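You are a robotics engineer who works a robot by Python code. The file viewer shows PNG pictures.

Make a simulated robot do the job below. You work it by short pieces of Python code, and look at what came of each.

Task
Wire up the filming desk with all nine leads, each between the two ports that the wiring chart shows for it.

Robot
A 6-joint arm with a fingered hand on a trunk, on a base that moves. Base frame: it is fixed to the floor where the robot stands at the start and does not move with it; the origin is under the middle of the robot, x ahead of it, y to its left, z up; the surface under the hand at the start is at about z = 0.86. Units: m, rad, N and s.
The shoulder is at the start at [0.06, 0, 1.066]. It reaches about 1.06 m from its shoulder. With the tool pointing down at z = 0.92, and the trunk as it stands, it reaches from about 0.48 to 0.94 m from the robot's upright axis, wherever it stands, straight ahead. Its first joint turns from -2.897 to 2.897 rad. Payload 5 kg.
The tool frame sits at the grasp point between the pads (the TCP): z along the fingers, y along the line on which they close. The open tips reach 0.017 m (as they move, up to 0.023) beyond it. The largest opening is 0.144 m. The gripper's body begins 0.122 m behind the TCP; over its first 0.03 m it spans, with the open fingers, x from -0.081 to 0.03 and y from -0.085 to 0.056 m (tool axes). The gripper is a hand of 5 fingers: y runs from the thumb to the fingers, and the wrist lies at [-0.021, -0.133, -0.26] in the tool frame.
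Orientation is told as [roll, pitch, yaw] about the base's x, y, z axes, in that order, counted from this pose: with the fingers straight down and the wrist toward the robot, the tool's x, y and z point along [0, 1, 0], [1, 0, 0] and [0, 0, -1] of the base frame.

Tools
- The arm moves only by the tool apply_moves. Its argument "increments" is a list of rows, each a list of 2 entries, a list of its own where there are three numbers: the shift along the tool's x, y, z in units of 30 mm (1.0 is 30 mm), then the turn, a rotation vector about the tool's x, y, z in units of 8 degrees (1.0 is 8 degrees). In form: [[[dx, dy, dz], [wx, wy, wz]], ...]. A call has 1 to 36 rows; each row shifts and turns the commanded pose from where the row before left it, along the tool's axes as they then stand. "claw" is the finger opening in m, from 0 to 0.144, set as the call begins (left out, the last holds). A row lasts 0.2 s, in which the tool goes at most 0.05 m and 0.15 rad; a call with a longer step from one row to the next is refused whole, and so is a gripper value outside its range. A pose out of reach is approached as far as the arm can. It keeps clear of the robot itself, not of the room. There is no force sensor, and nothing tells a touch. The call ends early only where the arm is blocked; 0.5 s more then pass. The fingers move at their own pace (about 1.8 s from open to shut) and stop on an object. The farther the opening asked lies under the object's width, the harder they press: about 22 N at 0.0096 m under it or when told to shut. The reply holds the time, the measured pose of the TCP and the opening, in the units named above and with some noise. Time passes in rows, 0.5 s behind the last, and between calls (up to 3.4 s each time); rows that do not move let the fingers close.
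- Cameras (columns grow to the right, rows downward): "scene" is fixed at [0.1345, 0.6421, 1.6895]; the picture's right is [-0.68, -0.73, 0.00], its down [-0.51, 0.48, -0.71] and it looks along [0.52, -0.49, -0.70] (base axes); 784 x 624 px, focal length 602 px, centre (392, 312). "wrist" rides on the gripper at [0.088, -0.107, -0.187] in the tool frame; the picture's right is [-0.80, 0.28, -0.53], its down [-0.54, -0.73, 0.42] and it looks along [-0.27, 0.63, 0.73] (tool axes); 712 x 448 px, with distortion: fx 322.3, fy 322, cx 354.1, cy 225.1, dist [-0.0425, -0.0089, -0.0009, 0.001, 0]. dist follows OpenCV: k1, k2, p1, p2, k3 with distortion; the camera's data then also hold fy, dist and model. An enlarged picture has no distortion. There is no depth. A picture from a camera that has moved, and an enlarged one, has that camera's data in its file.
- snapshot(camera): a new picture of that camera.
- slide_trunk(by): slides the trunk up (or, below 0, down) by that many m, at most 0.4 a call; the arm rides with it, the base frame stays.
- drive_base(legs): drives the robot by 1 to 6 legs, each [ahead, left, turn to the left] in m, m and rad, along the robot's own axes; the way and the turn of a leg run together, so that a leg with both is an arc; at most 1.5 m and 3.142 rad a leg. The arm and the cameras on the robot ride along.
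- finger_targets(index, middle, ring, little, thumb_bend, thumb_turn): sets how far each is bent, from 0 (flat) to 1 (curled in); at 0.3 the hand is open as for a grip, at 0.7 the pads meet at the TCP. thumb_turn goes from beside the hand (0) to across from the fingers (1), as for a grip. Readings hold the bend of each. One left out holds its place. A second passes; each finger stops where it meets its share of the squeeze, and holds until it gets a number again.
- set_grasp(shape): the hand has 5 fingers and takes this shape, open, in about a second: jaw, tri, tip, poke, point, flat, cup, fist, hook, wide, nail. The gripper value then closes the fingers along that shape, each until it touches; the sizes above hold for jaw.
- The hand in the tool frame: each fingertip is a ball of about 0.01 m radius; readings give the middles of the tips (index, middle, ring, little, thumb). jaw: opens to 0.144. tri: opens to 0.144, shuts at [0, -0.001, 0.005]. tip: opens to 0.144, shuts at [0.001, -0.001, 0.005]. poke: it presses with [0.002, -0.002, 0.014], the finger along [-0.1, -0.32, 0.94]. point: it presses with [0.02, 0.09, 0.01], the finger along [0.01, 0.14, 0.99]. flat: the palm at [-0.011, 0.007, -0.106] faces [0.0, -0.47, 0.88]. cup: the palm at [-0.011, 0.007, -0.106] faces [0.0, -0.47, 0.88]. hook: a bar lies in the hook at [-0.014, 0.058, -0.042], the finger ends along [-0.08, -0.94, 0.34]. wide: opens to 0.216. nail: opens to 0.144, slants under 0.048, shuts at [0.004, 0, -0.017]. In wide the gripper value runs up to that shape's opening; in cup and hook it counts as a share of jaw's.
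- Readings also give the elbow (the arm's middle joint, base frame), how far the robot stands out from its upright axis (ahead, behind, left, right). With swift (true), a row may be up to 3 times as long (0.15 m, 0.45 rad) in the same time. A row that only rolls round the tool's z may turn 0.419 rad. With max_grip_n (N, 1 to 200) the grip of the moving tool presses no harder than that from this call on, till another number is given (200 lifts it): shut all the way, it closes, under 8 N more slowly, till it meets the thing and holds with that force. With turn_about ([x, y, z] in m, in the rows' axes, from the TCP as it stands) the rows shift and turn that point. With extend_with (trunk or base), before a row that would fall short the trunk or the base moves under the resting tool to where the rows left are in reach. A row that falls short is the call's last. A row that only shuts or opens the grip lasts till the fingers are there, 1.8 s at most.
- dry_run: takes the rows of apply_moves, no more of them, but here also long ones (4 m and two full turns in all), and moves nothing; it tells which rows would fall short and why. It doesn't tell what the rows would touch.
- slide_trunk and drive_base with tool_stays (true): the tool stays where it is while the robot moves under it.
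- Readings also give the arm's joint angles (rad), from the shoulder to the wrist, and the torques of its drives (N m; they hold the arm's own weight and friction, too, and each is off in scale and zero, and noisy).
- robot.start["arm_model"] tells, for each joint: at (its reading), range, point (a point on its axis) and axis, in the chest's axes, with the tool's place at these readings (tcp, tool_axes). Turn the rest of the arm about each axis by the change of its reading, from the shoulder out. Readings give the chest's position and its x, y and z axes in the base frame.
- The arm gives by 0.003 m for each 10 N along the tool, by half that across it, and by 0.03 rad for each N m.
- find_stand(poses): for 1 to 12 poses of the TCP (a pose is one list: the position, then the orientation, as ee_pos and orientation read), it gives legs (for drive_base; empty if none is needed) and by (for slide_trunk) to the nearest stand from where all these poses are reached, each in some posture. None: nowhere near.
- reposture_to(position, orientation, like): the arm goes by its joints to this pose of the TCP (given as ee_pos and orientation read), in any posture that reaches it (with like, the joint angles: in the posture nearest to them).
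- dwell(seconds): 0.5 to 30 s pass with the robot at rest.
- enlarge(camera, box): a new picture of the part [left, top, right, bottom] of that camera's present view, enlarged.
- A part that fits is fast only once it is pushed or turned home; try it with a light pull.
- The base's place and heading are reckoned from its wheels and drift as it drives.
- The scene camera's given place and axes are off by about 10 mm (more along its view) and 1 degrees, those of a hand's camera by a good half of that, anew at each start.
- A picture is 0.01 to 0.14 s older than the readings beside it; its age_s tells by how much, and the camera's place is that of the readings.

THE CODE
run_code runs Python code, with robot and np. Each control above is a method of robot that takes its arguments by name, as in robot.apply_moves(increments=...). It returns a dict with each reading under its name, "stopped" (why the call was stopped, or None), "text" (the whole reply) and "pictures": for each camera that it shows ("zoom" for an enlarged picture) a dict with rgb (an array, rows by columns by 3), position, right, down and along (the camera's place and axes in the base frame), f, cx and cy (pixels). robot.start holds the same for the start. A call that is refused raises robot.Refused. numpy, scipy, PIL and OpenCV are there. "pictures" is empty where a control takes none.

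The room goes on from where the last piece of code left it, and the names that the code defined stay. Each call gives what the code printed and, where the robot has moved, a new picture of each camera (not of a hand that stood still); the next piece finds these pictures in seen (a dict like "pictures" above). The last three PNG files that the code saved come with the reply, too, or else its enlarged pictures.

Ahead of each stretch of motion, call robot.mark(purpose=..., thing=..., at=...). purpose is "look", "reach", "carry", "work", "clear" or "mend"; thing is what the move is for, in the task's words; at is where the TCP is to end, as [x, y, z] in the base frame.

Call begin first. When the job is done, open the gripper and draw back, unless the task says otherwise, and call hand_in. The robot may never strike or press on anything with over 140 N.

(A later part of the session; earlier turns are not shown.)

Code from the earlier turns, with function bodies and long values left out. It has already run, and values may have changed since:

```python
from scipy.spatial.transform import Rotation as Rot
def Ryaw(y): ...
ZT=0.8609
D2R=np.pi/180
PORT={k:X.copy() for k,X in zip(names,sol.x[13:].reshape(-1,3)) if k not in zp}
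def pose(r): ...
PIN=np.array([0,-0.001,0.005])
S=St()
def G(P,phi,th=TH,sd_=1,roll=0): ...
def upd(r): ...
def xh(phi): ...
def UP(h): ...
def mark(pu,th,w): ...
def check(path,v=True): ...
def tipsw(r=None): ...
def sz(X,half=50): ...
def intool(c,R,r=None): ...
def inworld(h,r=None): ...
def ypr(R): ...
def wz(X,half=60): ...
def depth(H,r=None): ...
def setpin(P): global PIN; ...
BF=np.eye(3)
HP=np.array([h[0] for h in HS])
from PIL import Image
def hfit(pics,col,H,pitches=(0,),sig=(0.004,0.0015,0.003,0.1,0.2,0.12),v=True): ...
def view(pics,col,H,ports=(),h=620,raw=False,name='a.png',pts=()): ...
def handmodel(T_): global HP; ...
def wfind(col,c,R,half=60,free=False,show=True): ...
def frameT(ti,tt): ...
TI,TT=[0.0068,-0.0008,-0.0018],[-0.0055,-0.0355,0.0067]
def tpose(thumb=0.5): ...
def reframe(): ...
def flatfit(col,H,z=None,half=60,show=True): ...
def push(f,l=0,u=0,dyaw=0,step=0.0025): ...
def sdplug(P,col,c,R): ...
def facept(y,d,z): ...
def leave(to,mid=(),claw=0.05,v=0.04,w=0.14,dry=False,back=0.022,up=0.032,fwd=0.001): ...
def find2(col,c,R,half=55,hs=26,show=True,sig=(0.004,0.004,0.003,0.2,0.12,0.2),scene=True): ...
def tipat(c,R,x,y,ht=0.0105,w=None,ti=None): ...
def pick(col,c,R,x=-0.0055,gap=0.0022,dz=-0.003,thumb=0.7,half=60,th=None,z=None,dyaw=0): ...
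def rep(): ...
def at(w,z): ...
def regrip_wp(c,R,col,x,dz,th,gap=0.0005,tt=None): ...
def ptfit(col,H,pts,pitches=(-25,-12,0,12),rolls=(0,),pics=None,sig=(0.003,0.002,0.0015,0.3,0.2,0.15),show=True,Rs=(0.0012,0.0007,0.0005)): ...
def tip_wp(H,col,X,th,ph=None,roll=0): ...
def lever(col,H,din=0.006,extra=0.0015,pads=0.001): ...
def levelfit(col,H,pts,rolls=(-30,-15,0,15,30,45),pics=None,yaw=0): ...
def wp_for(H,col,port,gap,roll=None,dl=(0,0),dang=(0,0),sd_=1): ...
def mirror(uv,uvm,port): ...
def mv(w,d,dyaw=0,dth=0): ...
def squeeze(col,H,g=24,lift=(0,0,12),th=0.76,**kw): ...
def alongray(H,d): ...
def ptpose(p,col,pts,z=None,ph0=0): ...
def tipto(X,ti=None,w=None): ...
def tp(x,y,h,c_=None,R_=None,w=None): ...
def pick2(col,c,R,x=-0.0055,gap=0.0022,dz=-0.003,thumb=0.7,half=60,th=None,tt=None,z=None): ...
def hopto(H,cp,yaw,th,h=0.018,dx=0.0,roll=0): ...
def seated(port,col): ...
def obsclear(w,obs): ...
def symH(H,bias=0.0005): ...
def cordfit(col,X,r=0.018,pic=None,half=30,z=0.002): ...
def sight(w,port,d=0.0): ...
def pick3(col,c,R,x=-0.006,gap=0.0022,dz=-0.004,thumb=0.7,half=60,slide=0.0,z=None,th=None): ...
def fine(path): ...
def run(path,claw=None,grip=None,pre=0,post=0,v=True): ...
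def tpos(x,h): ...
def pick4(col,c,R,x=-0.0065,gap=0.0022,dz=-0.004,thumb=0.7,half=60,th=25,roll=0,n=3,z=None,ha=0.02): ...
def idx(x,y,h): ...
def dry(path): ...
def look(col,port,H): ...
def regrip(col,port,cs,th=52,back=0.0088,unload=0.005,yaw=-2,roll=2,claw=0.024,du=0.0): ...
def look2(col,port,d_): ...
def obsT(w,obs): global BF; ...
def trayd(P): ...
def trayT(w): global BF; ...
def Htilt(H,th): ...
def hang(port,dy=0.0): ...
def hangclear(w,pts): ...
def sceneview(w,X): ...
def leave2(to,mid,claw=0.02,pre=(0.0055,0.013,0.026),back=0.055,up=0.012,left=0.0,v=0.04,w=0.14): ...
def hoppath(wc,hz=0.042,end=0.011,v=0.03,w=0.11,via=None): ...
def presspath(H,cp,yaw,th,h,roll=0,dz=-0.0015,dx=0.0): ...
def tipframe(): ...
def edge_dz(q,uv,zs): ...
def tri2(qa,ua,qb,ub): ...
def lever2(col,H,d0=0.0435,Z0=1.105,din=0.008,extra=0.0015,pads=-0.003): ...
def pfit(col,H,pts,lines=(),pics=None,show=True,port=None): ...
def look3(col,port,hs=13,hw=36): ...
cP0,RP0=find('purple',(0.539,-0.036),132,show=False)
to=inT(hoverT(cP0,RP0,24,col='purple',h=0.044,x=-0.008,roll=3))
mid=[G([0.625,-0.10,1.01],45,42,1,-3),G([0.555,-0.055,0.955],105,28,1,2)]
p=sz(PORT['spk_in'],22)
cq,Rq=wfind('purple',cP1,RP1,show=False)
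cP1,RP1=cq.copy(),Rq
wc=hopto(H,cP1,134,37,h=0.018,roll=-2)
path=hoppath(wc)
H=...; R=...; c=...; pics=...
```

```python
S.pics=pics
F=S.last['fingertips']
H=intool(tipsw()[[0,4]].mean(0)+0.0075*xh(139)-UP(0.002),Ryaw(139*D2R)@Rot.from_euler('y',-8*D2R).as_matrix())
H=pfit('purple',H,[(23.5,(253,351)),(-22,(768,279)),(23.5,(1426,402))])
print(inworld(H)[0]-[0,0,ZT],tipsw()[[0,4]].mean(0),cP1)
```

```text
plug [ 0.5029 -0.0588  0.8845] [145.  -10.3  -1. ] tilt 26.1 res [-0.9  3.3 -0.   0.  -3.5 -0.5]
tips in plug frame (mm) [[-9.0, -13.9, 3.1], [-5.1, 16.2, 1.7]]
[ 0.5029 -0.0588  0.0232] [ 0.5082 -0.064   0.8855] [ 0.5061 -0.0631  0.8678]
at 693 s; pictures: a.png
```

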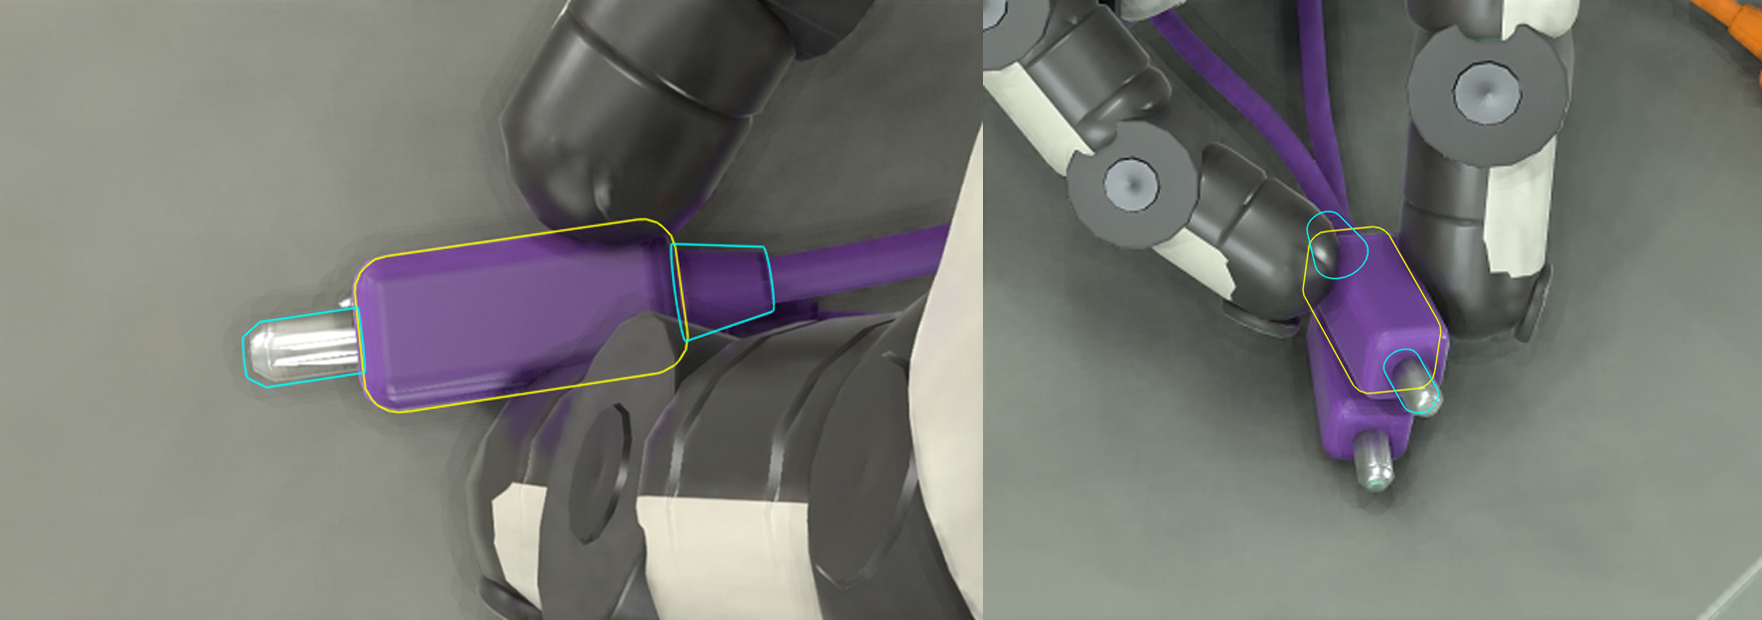

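```python
path=presspath(H,cP1,139,36,0.0172,roll=-1,dz=-0.002);check(path)
S.h0=S.last;run(path);rep()
H=flatfit('purple',H,z=0.0198)
```

```text
rows 4 clear rack/shelf/chart/table [0.137 0.097 0.175 0.   ] [(0, 16), (0, 66), (0, 8), (3, 11)] lim 0.55 q6 2.23 dq 0.10 err 0.0000 [ 0.62  0.48  1.12 -0.36  2.23 -1.51]
t 694.2 err mm [-0.5 -0.4 -1.1] mrad [13.  0.  3.] w 0.0127 tq [-0.25, -24.99, 0.05, -14.95, 1.36, 0.74, -0.36]
694.2 [0.0065, -0.0022, -0.0017] [-0.0065, -0.0246, 0.005] [0.74, 1.0, 1.0, 1.0, 0.69, 1.0] F [ 1.4 -0.5 -4.4] h [12.8 11.2] dist 26.8 0.0127
fit d [-0.  -0.1 -0.4] [-0.3  0.5  0.6] +- [0.3 0.1 1.1] [1.2 1.6 0.5] n [93, 58] rms 0.11
purple [ 0.5017 -0.0602  0.8806] h 19.3 [137.1   0.6  -0.2]
tips in plug frame (mm) [[-8.2, -12.2, -6.7], [-5.3, 14.3, -8.2]]
tilt 36.9
at 694 s; pictures: scene, wrist, a.png
```

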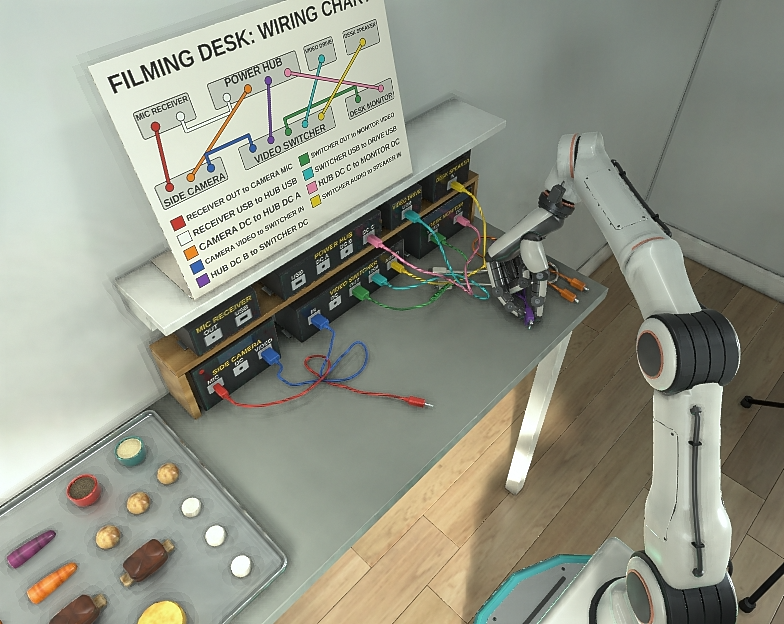

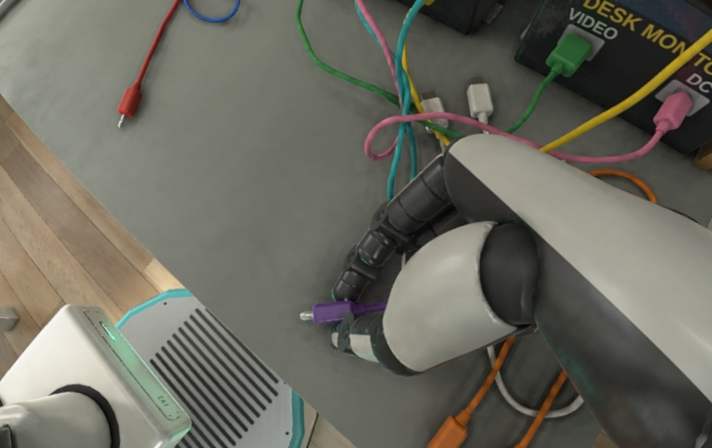

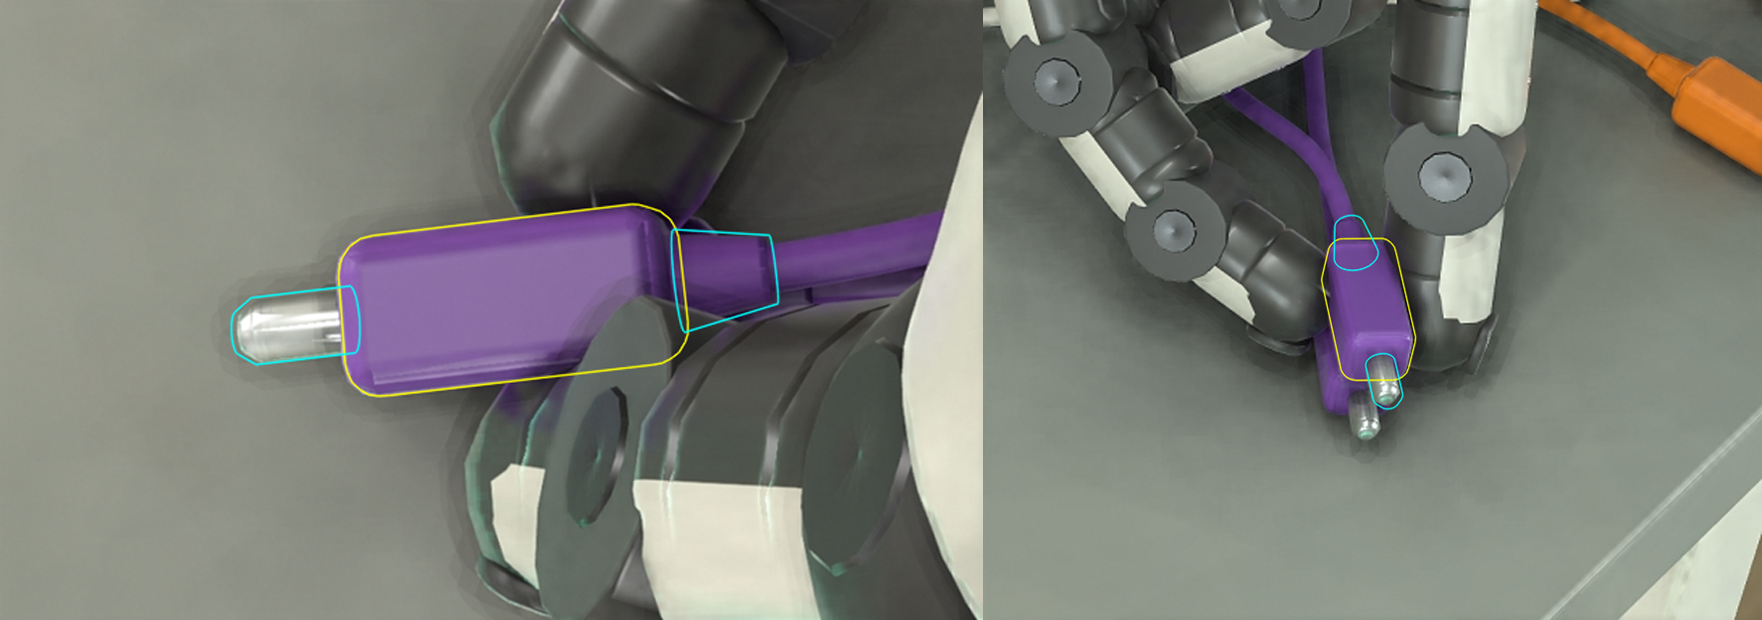

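```python
mark('mend',S.thing,S.w);cS,RS=inworld(H)
r=robot.finger_targets(index=0.705,thumb_bend=0.59);upd(r);rep()
H=flatfit('purple',intool(cS,RS),z=0.0198,half=70)
```

```text
695.5 [0.0072, 0.0011, 0.0002] [-0.0064, -0.0444, 0.0053] [0.73, 1.0, 1.0, 1.0, 0.55, 1.0] F [ 1.1  0.3 -3.7] h [ 9.9 19.2] dist 47.8 0.0324
fit d [ 0.2  0.3 -0.4] [-0.5  0.1  0.6] +- [0.3 0.1 1.1] [1.1 1.5 0.4] n [120, 59] rms 0.1
purple [ 0.4995 -0.0619  0.8811] h 19.9 [146.6   0.    0.2]
tips in plug frame (mm) [[-11.4, -15.9, -9.9], [5.5, 27.8, -0.8]]
tilt 35.8
at 695 s; pictures: scene, wrist, a.png
```

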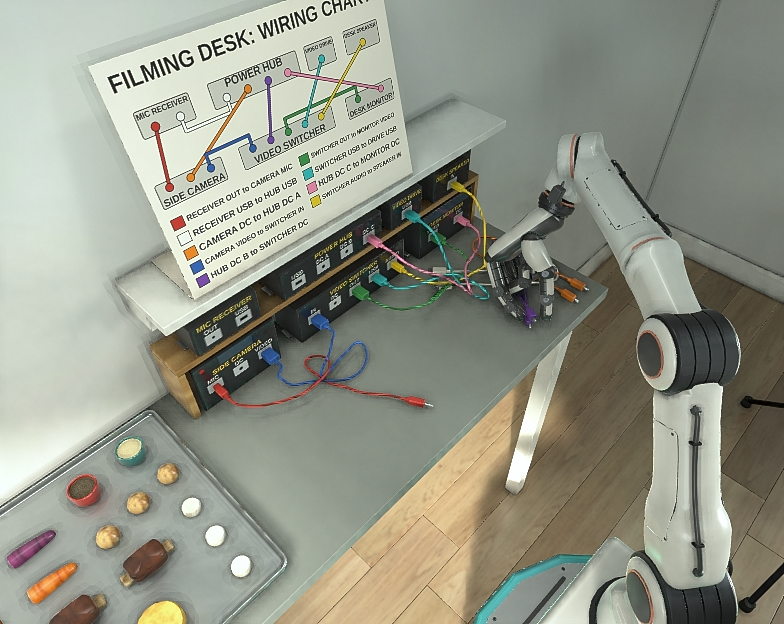

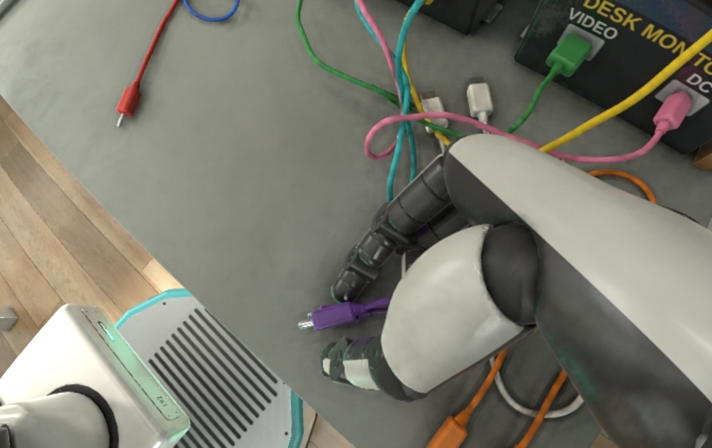

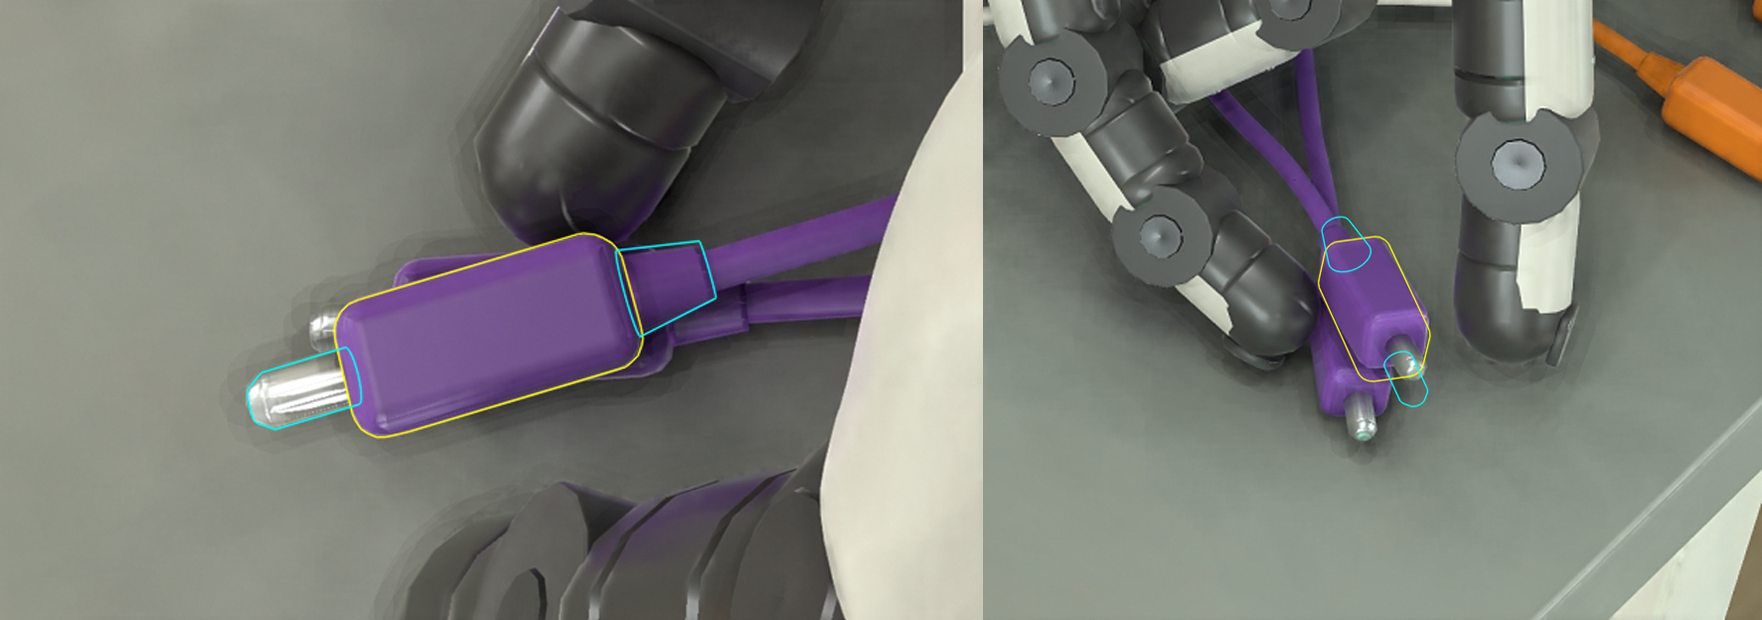

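```python
c,R=inworld(H);pics=[wz(c,70),sz(c,20)];view(pics,'purple',H);S.pics=pics
```

```text
at 695 s; pictures: a.png
```

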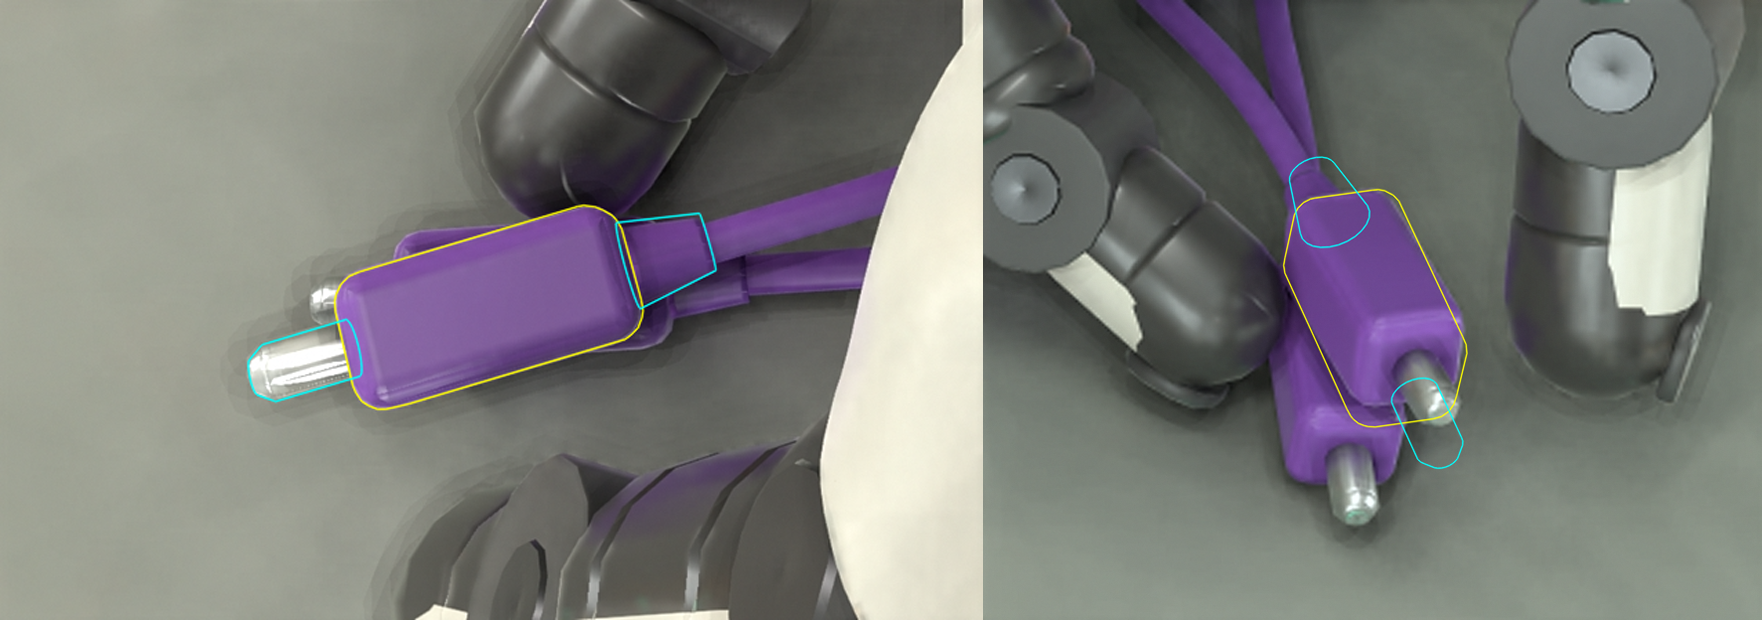

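```python
H=pfit('purple',H,[(23.5,(252,373)),(-22,(705,243)),(23.5,(1441,407))],lines=[(1305,172)])
c,R=inworld(H);print(c-[0,0,ZT]);cS,RS=c.copy(),R.copy()
b_,pn_,hp_,w_=BF.copy(),PIN.copy(),HP.copy(),S.w.copy()
tipframe();print(S.w)
for th in(40,46,50,54):
    w=G(c+R@np.array([-0.006,0,0]),ypr(R)[0],th,1,0);check([S.w+(w-S.w)*f for f in(0.25,0.5,0.75,1)])
BF=b_;setpin(pn_);HP[:]=hp_;S.w=w_
```

```text
plug [ 0.5    -0.0619  0.8836] [145.8 -11.2   0.2] tilt 23.7 res [-2.1 -2.5  3.1 -0.1  3.2  0.7  1. ]
tips in plug frame (mm) [[-12.9, -15.8, -10.0], [4.9, 28.1, -4.3]]
[ 0.5    -0.0619  0.0223]
[  0.5145  -0.0583   0.8673 118.0961  32.5425   1.      27.8224]
rows 4 clear rack/shelf/chart/table [0.131 0.11  0.193 0.007] [(3, 15), (0, 66), (0, 8), (0, 2)] lim -0.24 q6 2.30 dq 0.49 err 0.0200 [ 0.71  0.7   0.9  -0.76  3.11 -2.69]
rows 4 clear rack/shelf/chart/table [0.129 0.107 0.195 0.006] [(3, 15), (2, 64), (0, 8), (0, 11)] lim -0.54 q6 2.33 dq 0.64 err 0.0428 [ 0.71  0.77  0.83 -1.05  3.41 -2.93]
rows 4 clear rack/shelf/chart/table [0.128 0.107 0.196 0.005] [(3, 15), (1, 65), (0, 8), (0, 11)] lim -0.17 q6 2.35 dq 0.47 err 0.0689 [ 0.71  0.84  0.76 -0.63  3.03 -2.47]
rows 4 clear rack/shelf/chart/table [0.127 0.106 0.198 0.001] [(3, 15), (1, 64), (0, 8), (3, 13)] lim -0.32 q6 2.37 dq 0.58 err 0.0932 [ 0.71  0.89  0.7  -0.68  3.18 -2.49]
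at 695 s; pictures: a.png
```

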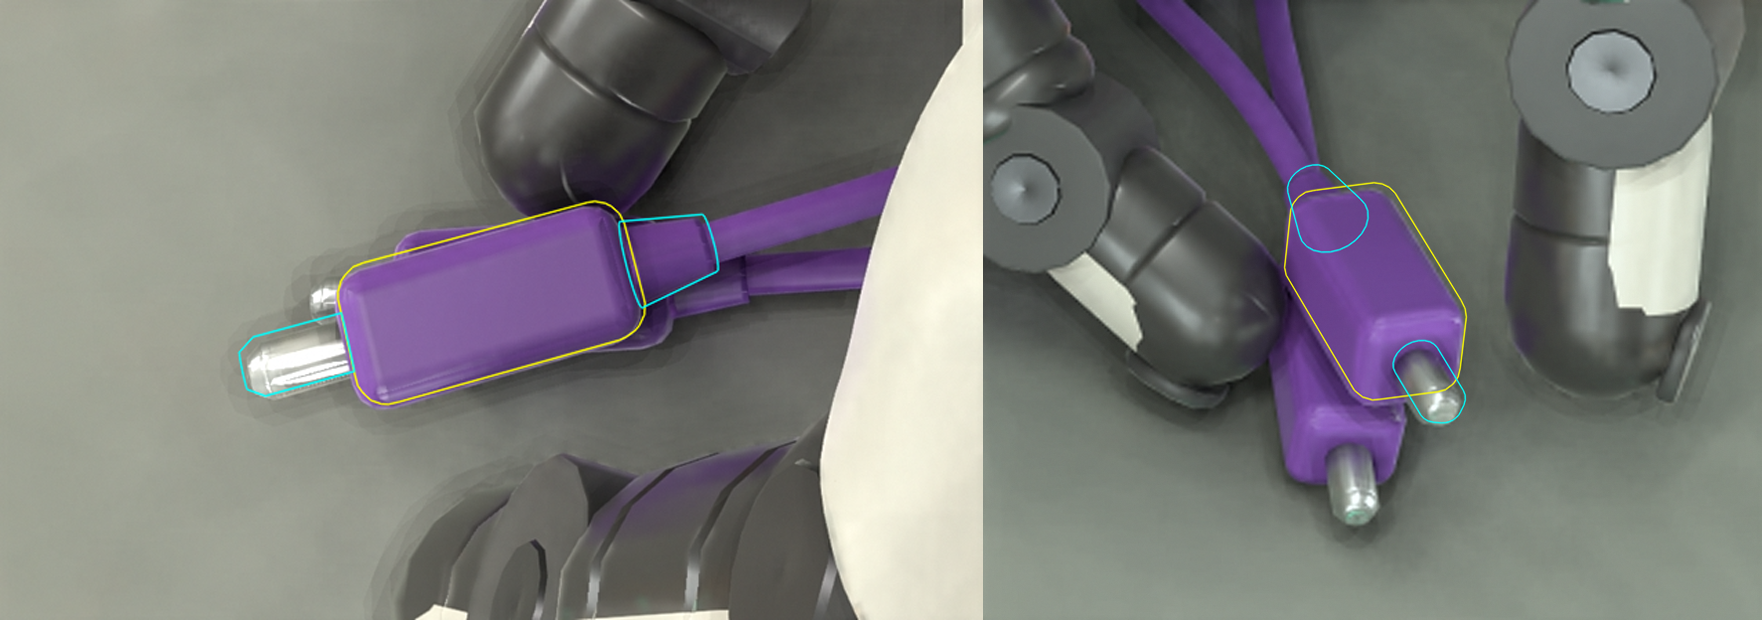

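```python
frameT([0.0075,-0.001,-0.002],[-0.0045,-0.029,0.006]);print(S.w,pose(S.last)[0]-S.p)
w=G(cS+RS@np.array([-0.008,-0.0005,-0.0015]),140,39,1,0);w[2]+=0.0012
a=S.w+(w-S.w)*0.35;a[:3]+=0.002*xh(145-90);b=S.w+(w-S.w)*0.8;b[:3]+=0.0015*xh(145-90);path=[a,b,w];check(path)
if dry(path):
    run(path);rep();H=intool(cS,RS);depth(H);view([wz(cS,70),sz(cS,20)],'purple',H)
```

```text
[  0.5048  -0.0643   0.8755 125.4185  36.5228   1.       0.9598] [-0.0004 -0.0009 -0.0014]
rows 3 clear rack/shelf/chart/table [0.109 0.061 0.155 0.002] [(2, 67), (2, 66), (2, 62), (0, 11)] lim 0.31 q6 2.33 dq 0.18 err 0.0000 [ 0.58  0.6   0.94 -0.61  2.56 -1.9 ]
dry: every row is in reach
t 696.6 err mm [ 0.5 -0.4 -1.1] mrad [14. -4.  6.] w 0.032 tq [-0.09, -28.09, 1.0, -15.58, 1.44, 1.71, -0.27]
696.6 [0.0083, 0.0062, 0.0044] [-0.0065, -0.0387, 0.0061] [0.71, 1.0, 1.0, 1.0, 0.56, 1.0] F [-2.5  0.4  0.6] h [12. 22.] dist 47.3 0.032
tips in plug frame (mm) [[-8.8, -21.5, -8.7], [-5.8, 24.8, 0.7]]
at 697 s; pictures: scene, wrist, a.png
```

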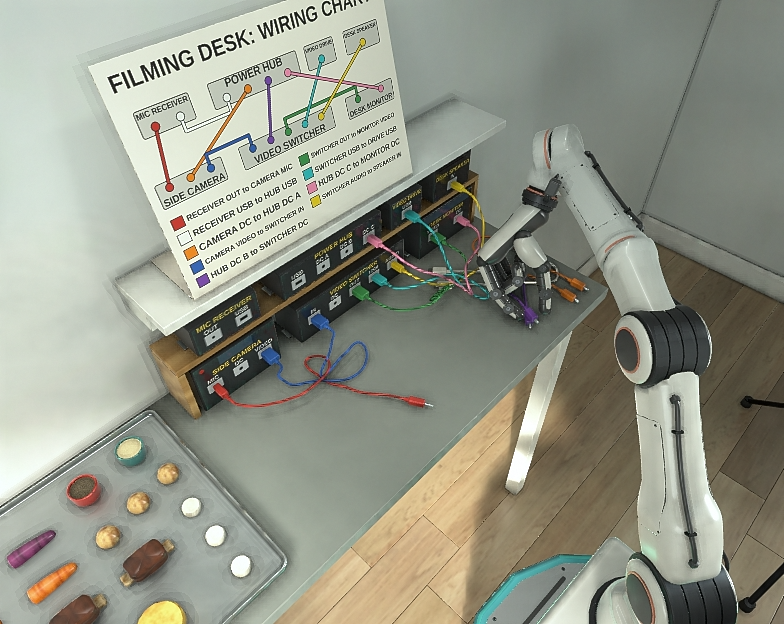

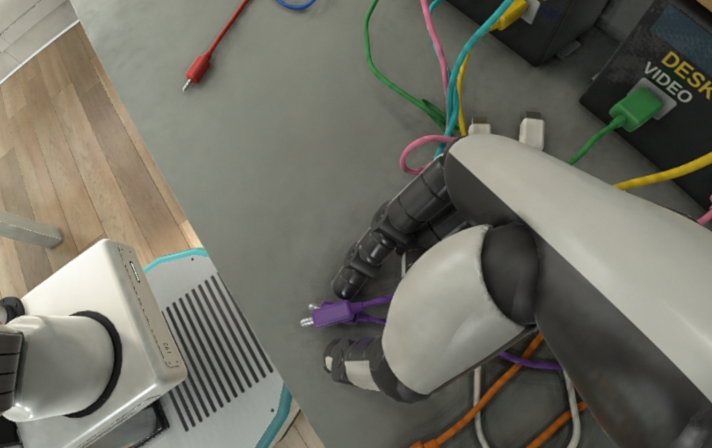

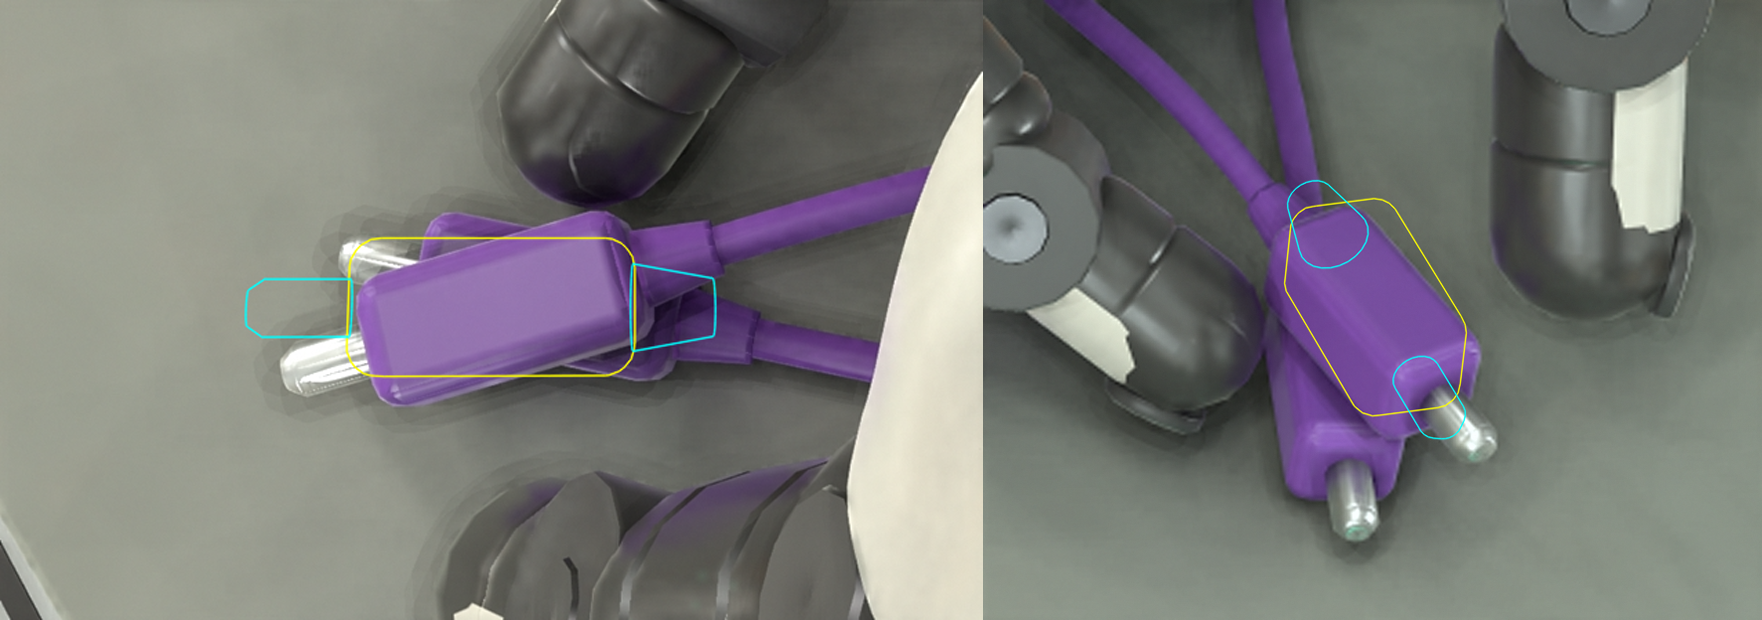

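```python
H=flatfit('purple',intool(cS,Ryaw(161*D2R)),z=0.0198,half=70);cS,RS=inworld(H)
p,Ra=pose(S.last)
for t in([0.0075,-0.001,-0.002],[0.0079,-0.005,-0.0035],[-0.0045,-0.029,0.006]): print(((p+Ra@np.array(t)-cS)@RS*1000).round(1))
for ph in(140,146,150):
    w=G(cS+RS@np.array([-0.007,-0.0005,-0.001]),ph,37,1,0);check([w])
```

```text
fit d [ 0.1  0.2 -0.6] [-1.   0.4  0. ] +- [0.3 0.1 1.1] [1.2 1.6 0.5] n [118, 59] rms 0.11
purple [ 0.5009 -0.0624  0.8804] h 19.1 [161.8   0.3  -1.5]
tips in plug frame (mm) [[-11.5, -18.7, -7.7], [2.1, 25.2, 3.5]]
tilt 39.4
[-12.9 -12.8  -0.1]
[-11.8 -10.    2.9]
[-1.3 16.5  0.3]
rows 1 clear rack/shelf/chart/table [0.114 0.065 0.151 0.004] [(0, 67), (0, 66), (0, 62), (0, 11)] lim 0.40 q6 2.47 dq 0.10 err 0.0000 [ 0.57  0.57  0.98 -0.55  2.47 -1.84]
rows 1 clear rack/shelf/chart/table [0.101 0.052 0.136 0.004] [(0, 67), (0, 66), (0, 62), (0, 11)] lim 0.30 q6 2.56 dq 0.07 err 0.0000 [ 0.55  0.6   0.94 -0.65  2.56 -1.99]
rows 1 clear rack/shelf/chart/table [0.093 0.044 0.126 0.004] [(0, 66), (0, 65), (0, 62), (0, 11)] lim 0.24 q6 2.62 dq 0.18 err 0.0000 [ 0.53  0.61  0.92 -0.72  2.62 -2.09]
at 697 s; pictures: a.png
```

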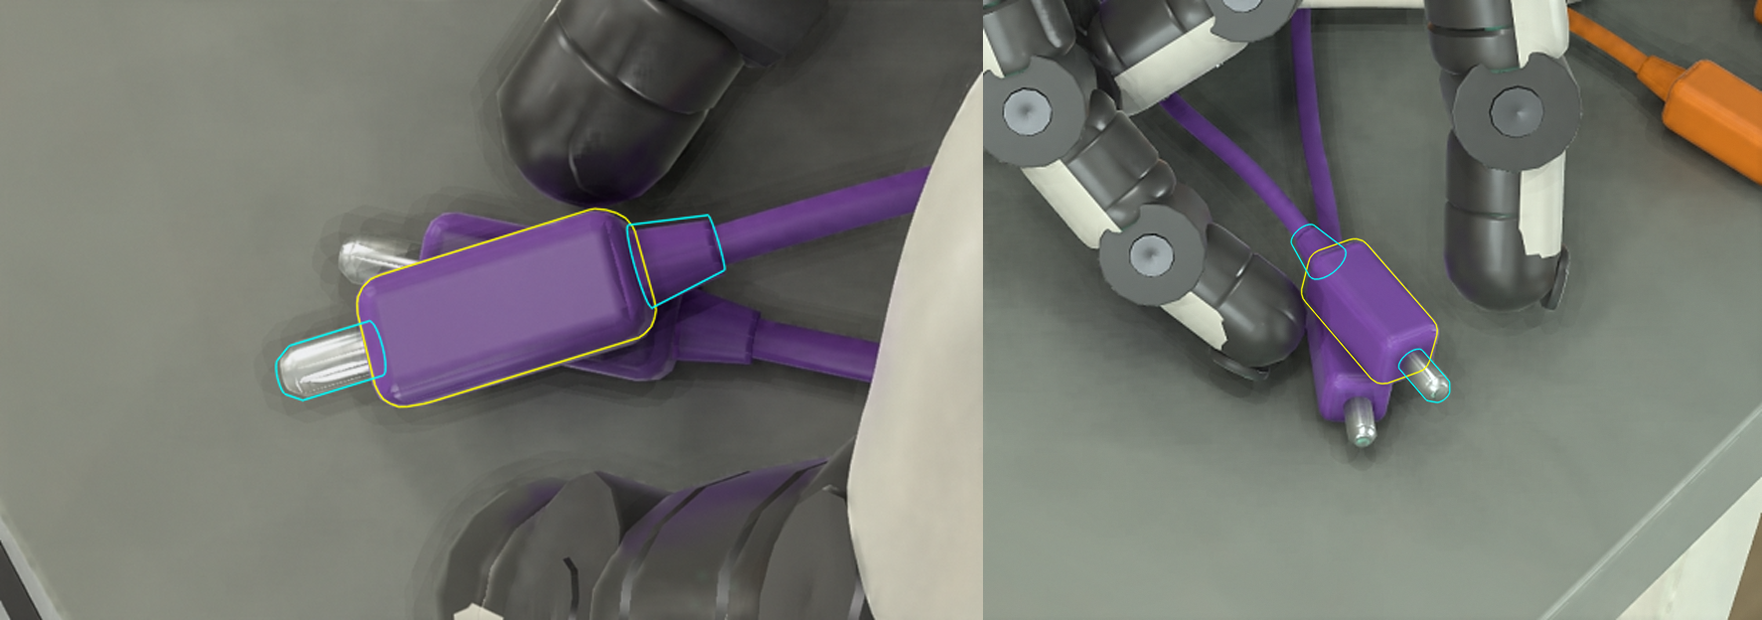

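```python
w=S.w.copy();w[3]=145;w[4]=38;w[:3]+=0.0015*xh(155)+0.0018*xh(155-90)-UP(0.0003)
path=[(S.w+w)/2,w];check(path)
if dry(path):
    run(path);p,Ra=pose(S.last)
    for t in([0.0075,-0.001,-0.002],[-0.0045,-0.029,0.006]): print(((p+Ra@np.array(t)-cS)@RS*1000).round(1))
    r=robot.finger_targets(index=0.74,thumb_bend=0.7);upd(r);rep()
    H=flatfit('purple',intool(cS,Ryaw(154*D2R)),z=0.0195,half=70)
```

```text
rows 2 clear rack/shelf/chart/table [0.102 0.053 0.14  0.005] [(1, 67), (1, 65), (1, 62), (0, 11)] lim 0.27 q6 2.57 dq 0.05 err 0.0000 [ 0.55  0.6   0.93 -0.66  2.59 -1.99]
dry: every row is in reach
t 697.5 err mm [ 1.2 -0.1  0.1] mrad [15. -0.  7.] w 0.0278 tq [-0.21, -26.28, 0.87, -15.04, 1.14, 1.27, -0.47]
[-10.9 -15.8   0.7]
[-1.9 14.4  1.2]
698.8 [0.0087, 0.0048, 0.0037] [-0.0042, -0.023, 0.0055] [0.72, 1.0, 1.0, 1.0, 0.69, 1.0] F [-1.   1.1 -2.2] h [13.8 17.6] dist 30.7 0.0154
fit d [-0.2  0.3 -0.3] [-0.2  0.5 -0. ] +- [0.3 0.1 1.1] [1.3 1.6 0.5] n [88, 57] rms 0.09
purple [ 0.504  -0.0569  0.8804] h 19.2 [154.1   0.4   0. ]
tips in plug frame (mm) [[-5.6, -15.4, -5.5], [-5.4, 15.1, -1.7]]
tilt 38.8
at 699 s; pictures: scene, wrist, a.png
```

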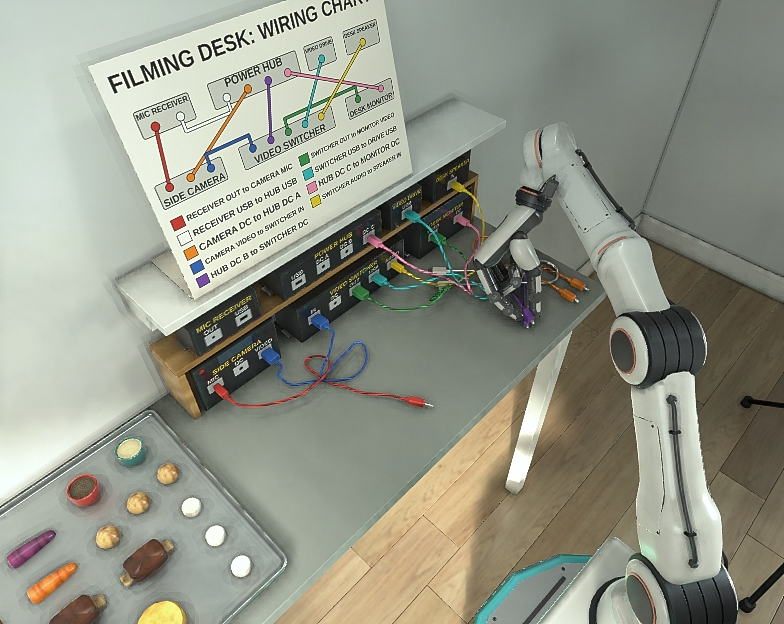

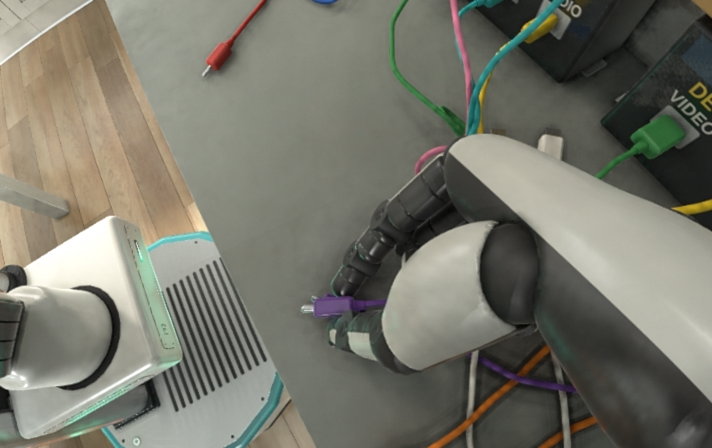

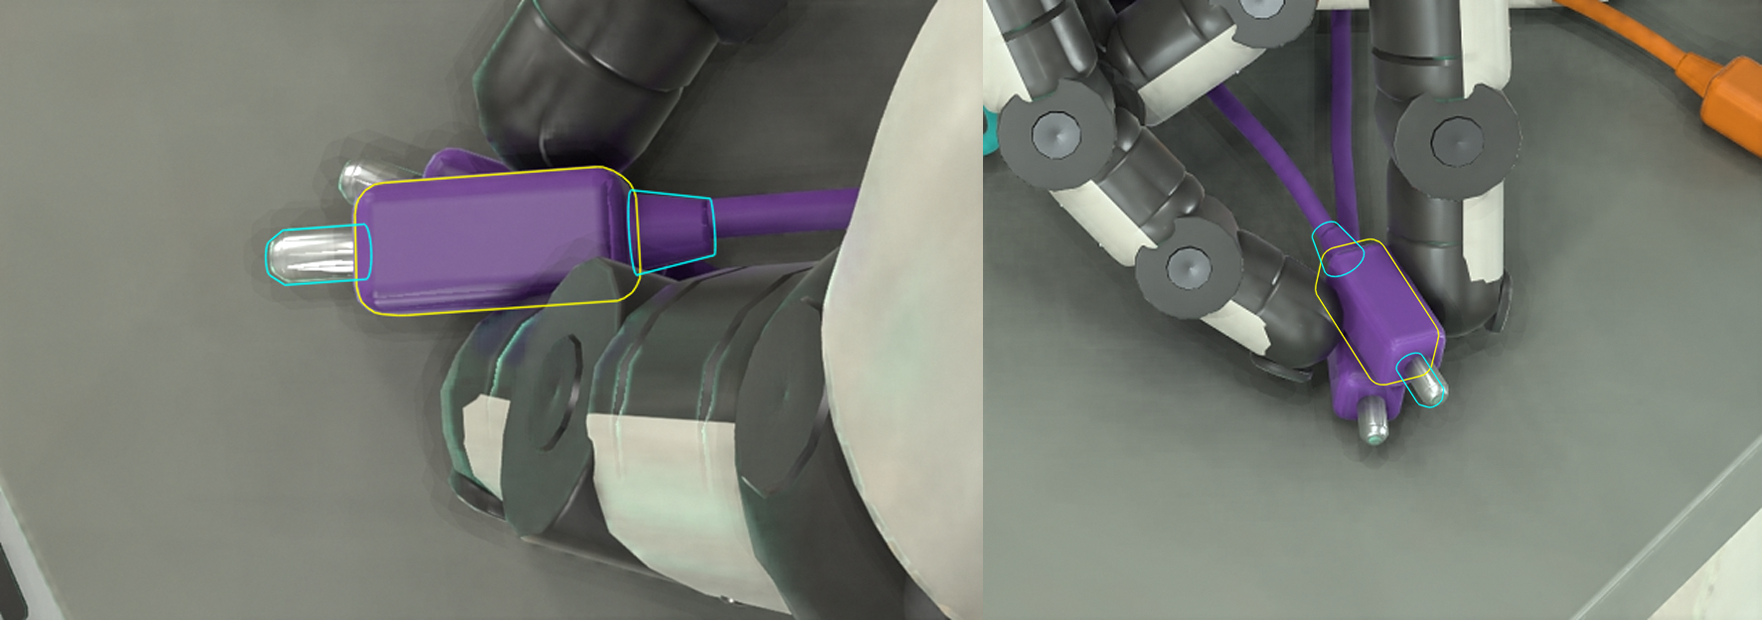

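```python
reframe();mark('carry',S.thing,mv(S.w,[0,0,14]))
r=run([mv(S.w,[0,0,6]),mv(S.w,[0,0,14])],grip=20);rep()
c,R=inworld(H);pics=[wz(c,60),sz(c,22)]
H=hfit(pics[:1],'purple',H,pitches=(0,),sig=(0.002,0.002,0.001,0.2,0.08,0.12));view(pics,'purple',H)
```

```text
t 699.7 err mm [ 0.3 -0.7 -1.3] mrad [14.  0.  6.] w 0.0136 tq [-0.47, -28.47, 0.71, -15.83, 1.48, 1.67, -0.3]
699.7 [0.0085, 0.0104, 0.0041] [-0.0032, -0.0157, 0.0051] [0.71, 1.0, 1.0, 1.0, 0.7, 1.0] F [-1.9  0.2  1.1] h [24.  28.4] dist 28.6 0.0136
starts [(0.9, [158.5, 2.5, 4.1])]
plug [ 0.5073 -0.0525  0.8931] [158.5   2.5   4.1] tilt in hand 42.3
tips in plug frame (mm) [[-6.1, -13.9, -7.1], [-4.1, 14.5, -4.7]]
at 700 s; pictures: scene, wrist, a.png
```

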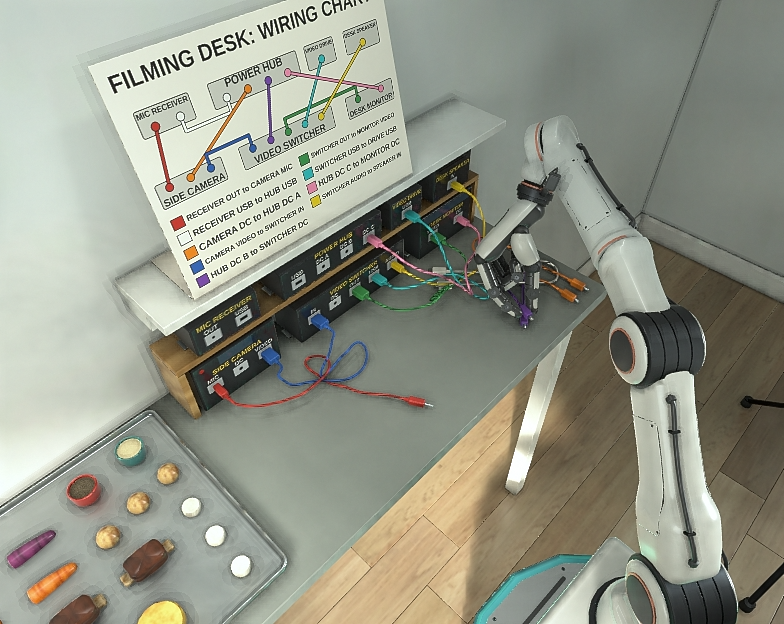

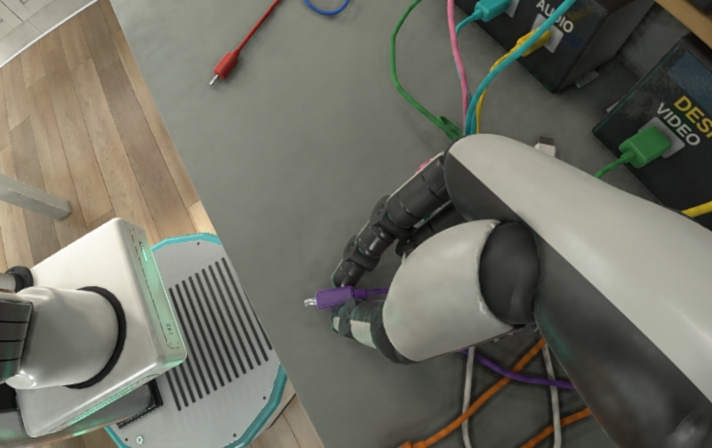

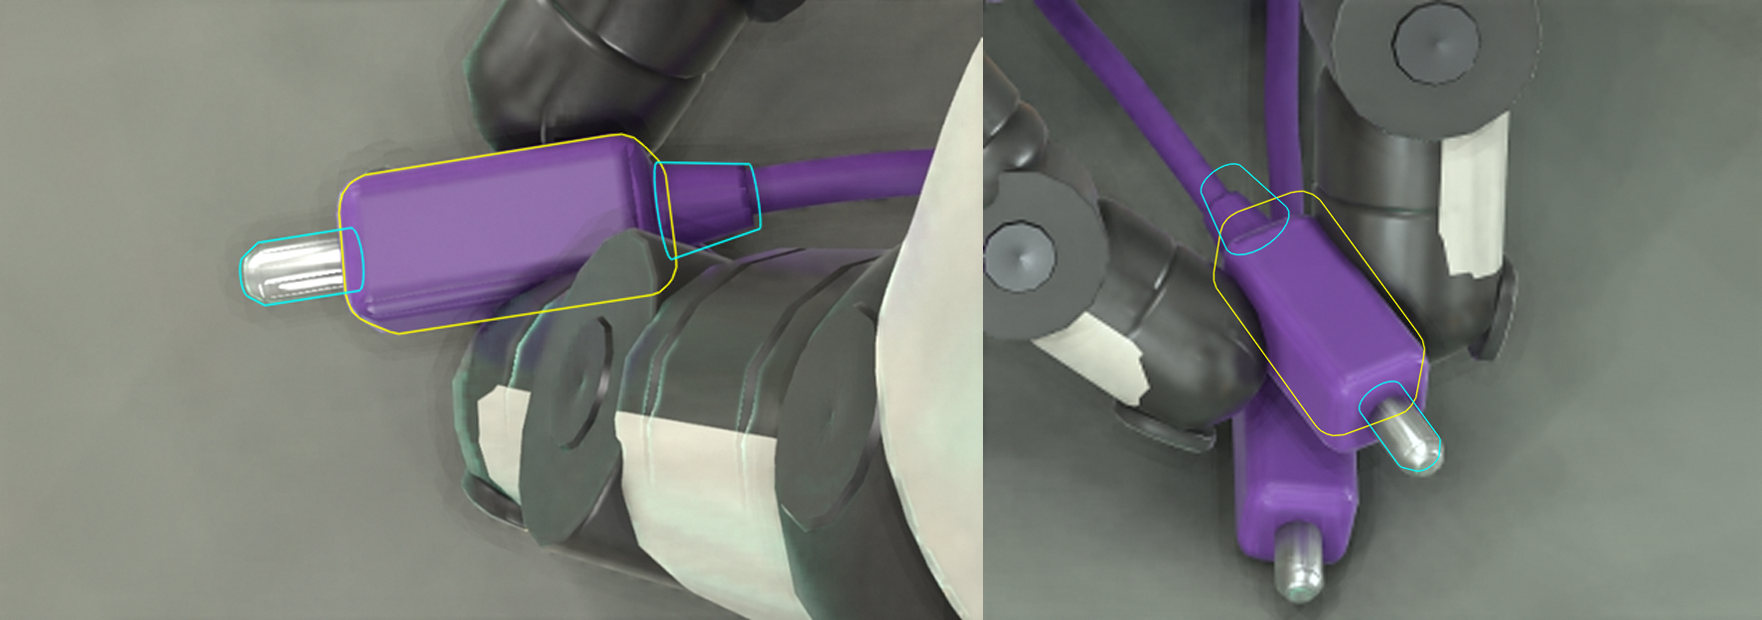

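```python
H=pfit('purple',H,[(23.5,(243,276)),(-22,(752,189)),(23.5,(1424,462)),(-22,(1224,203))])
H=hfit(pics,'purple',H,pitches=(0,),sig=(0.001,0.001,0.001,0.15,0.04,0.04));view(pics,'purple',H)
reframe();print(S.w,S.last['chest position'],S.last['trunk travel left (down, up)'])
```

```text
plug [ 0.5068 -0.052   0.8917] [158.8  -0.7   4.2] tilt 39.2 res [ 0.4 -0.8 -2.3  3.7  1.   0.1 -4.2 -1.1]
tips in plug frame (mm) [[-7.3, -13.5, -5.4], [-4.9, 15.0, -3.2]]
starts [(0.42, [156.2, 18.6, -18.3])]
plug [ 0.506  -0.0512  0.8873] [156.2  18.6 -18.3] tilt in hand 58.0
tips in plug frame (mm) [[-6.6, -10.9, -8.2], [-7.0, 14.6, 4.9]]
[  0.5118  -0.0545   0.8887 153.6552  38.8509   1.       9.393 ] [0.0008, 0.1477, 0.7964] [-0.205, 0.385]
at 700 s; pictures: a.png
```

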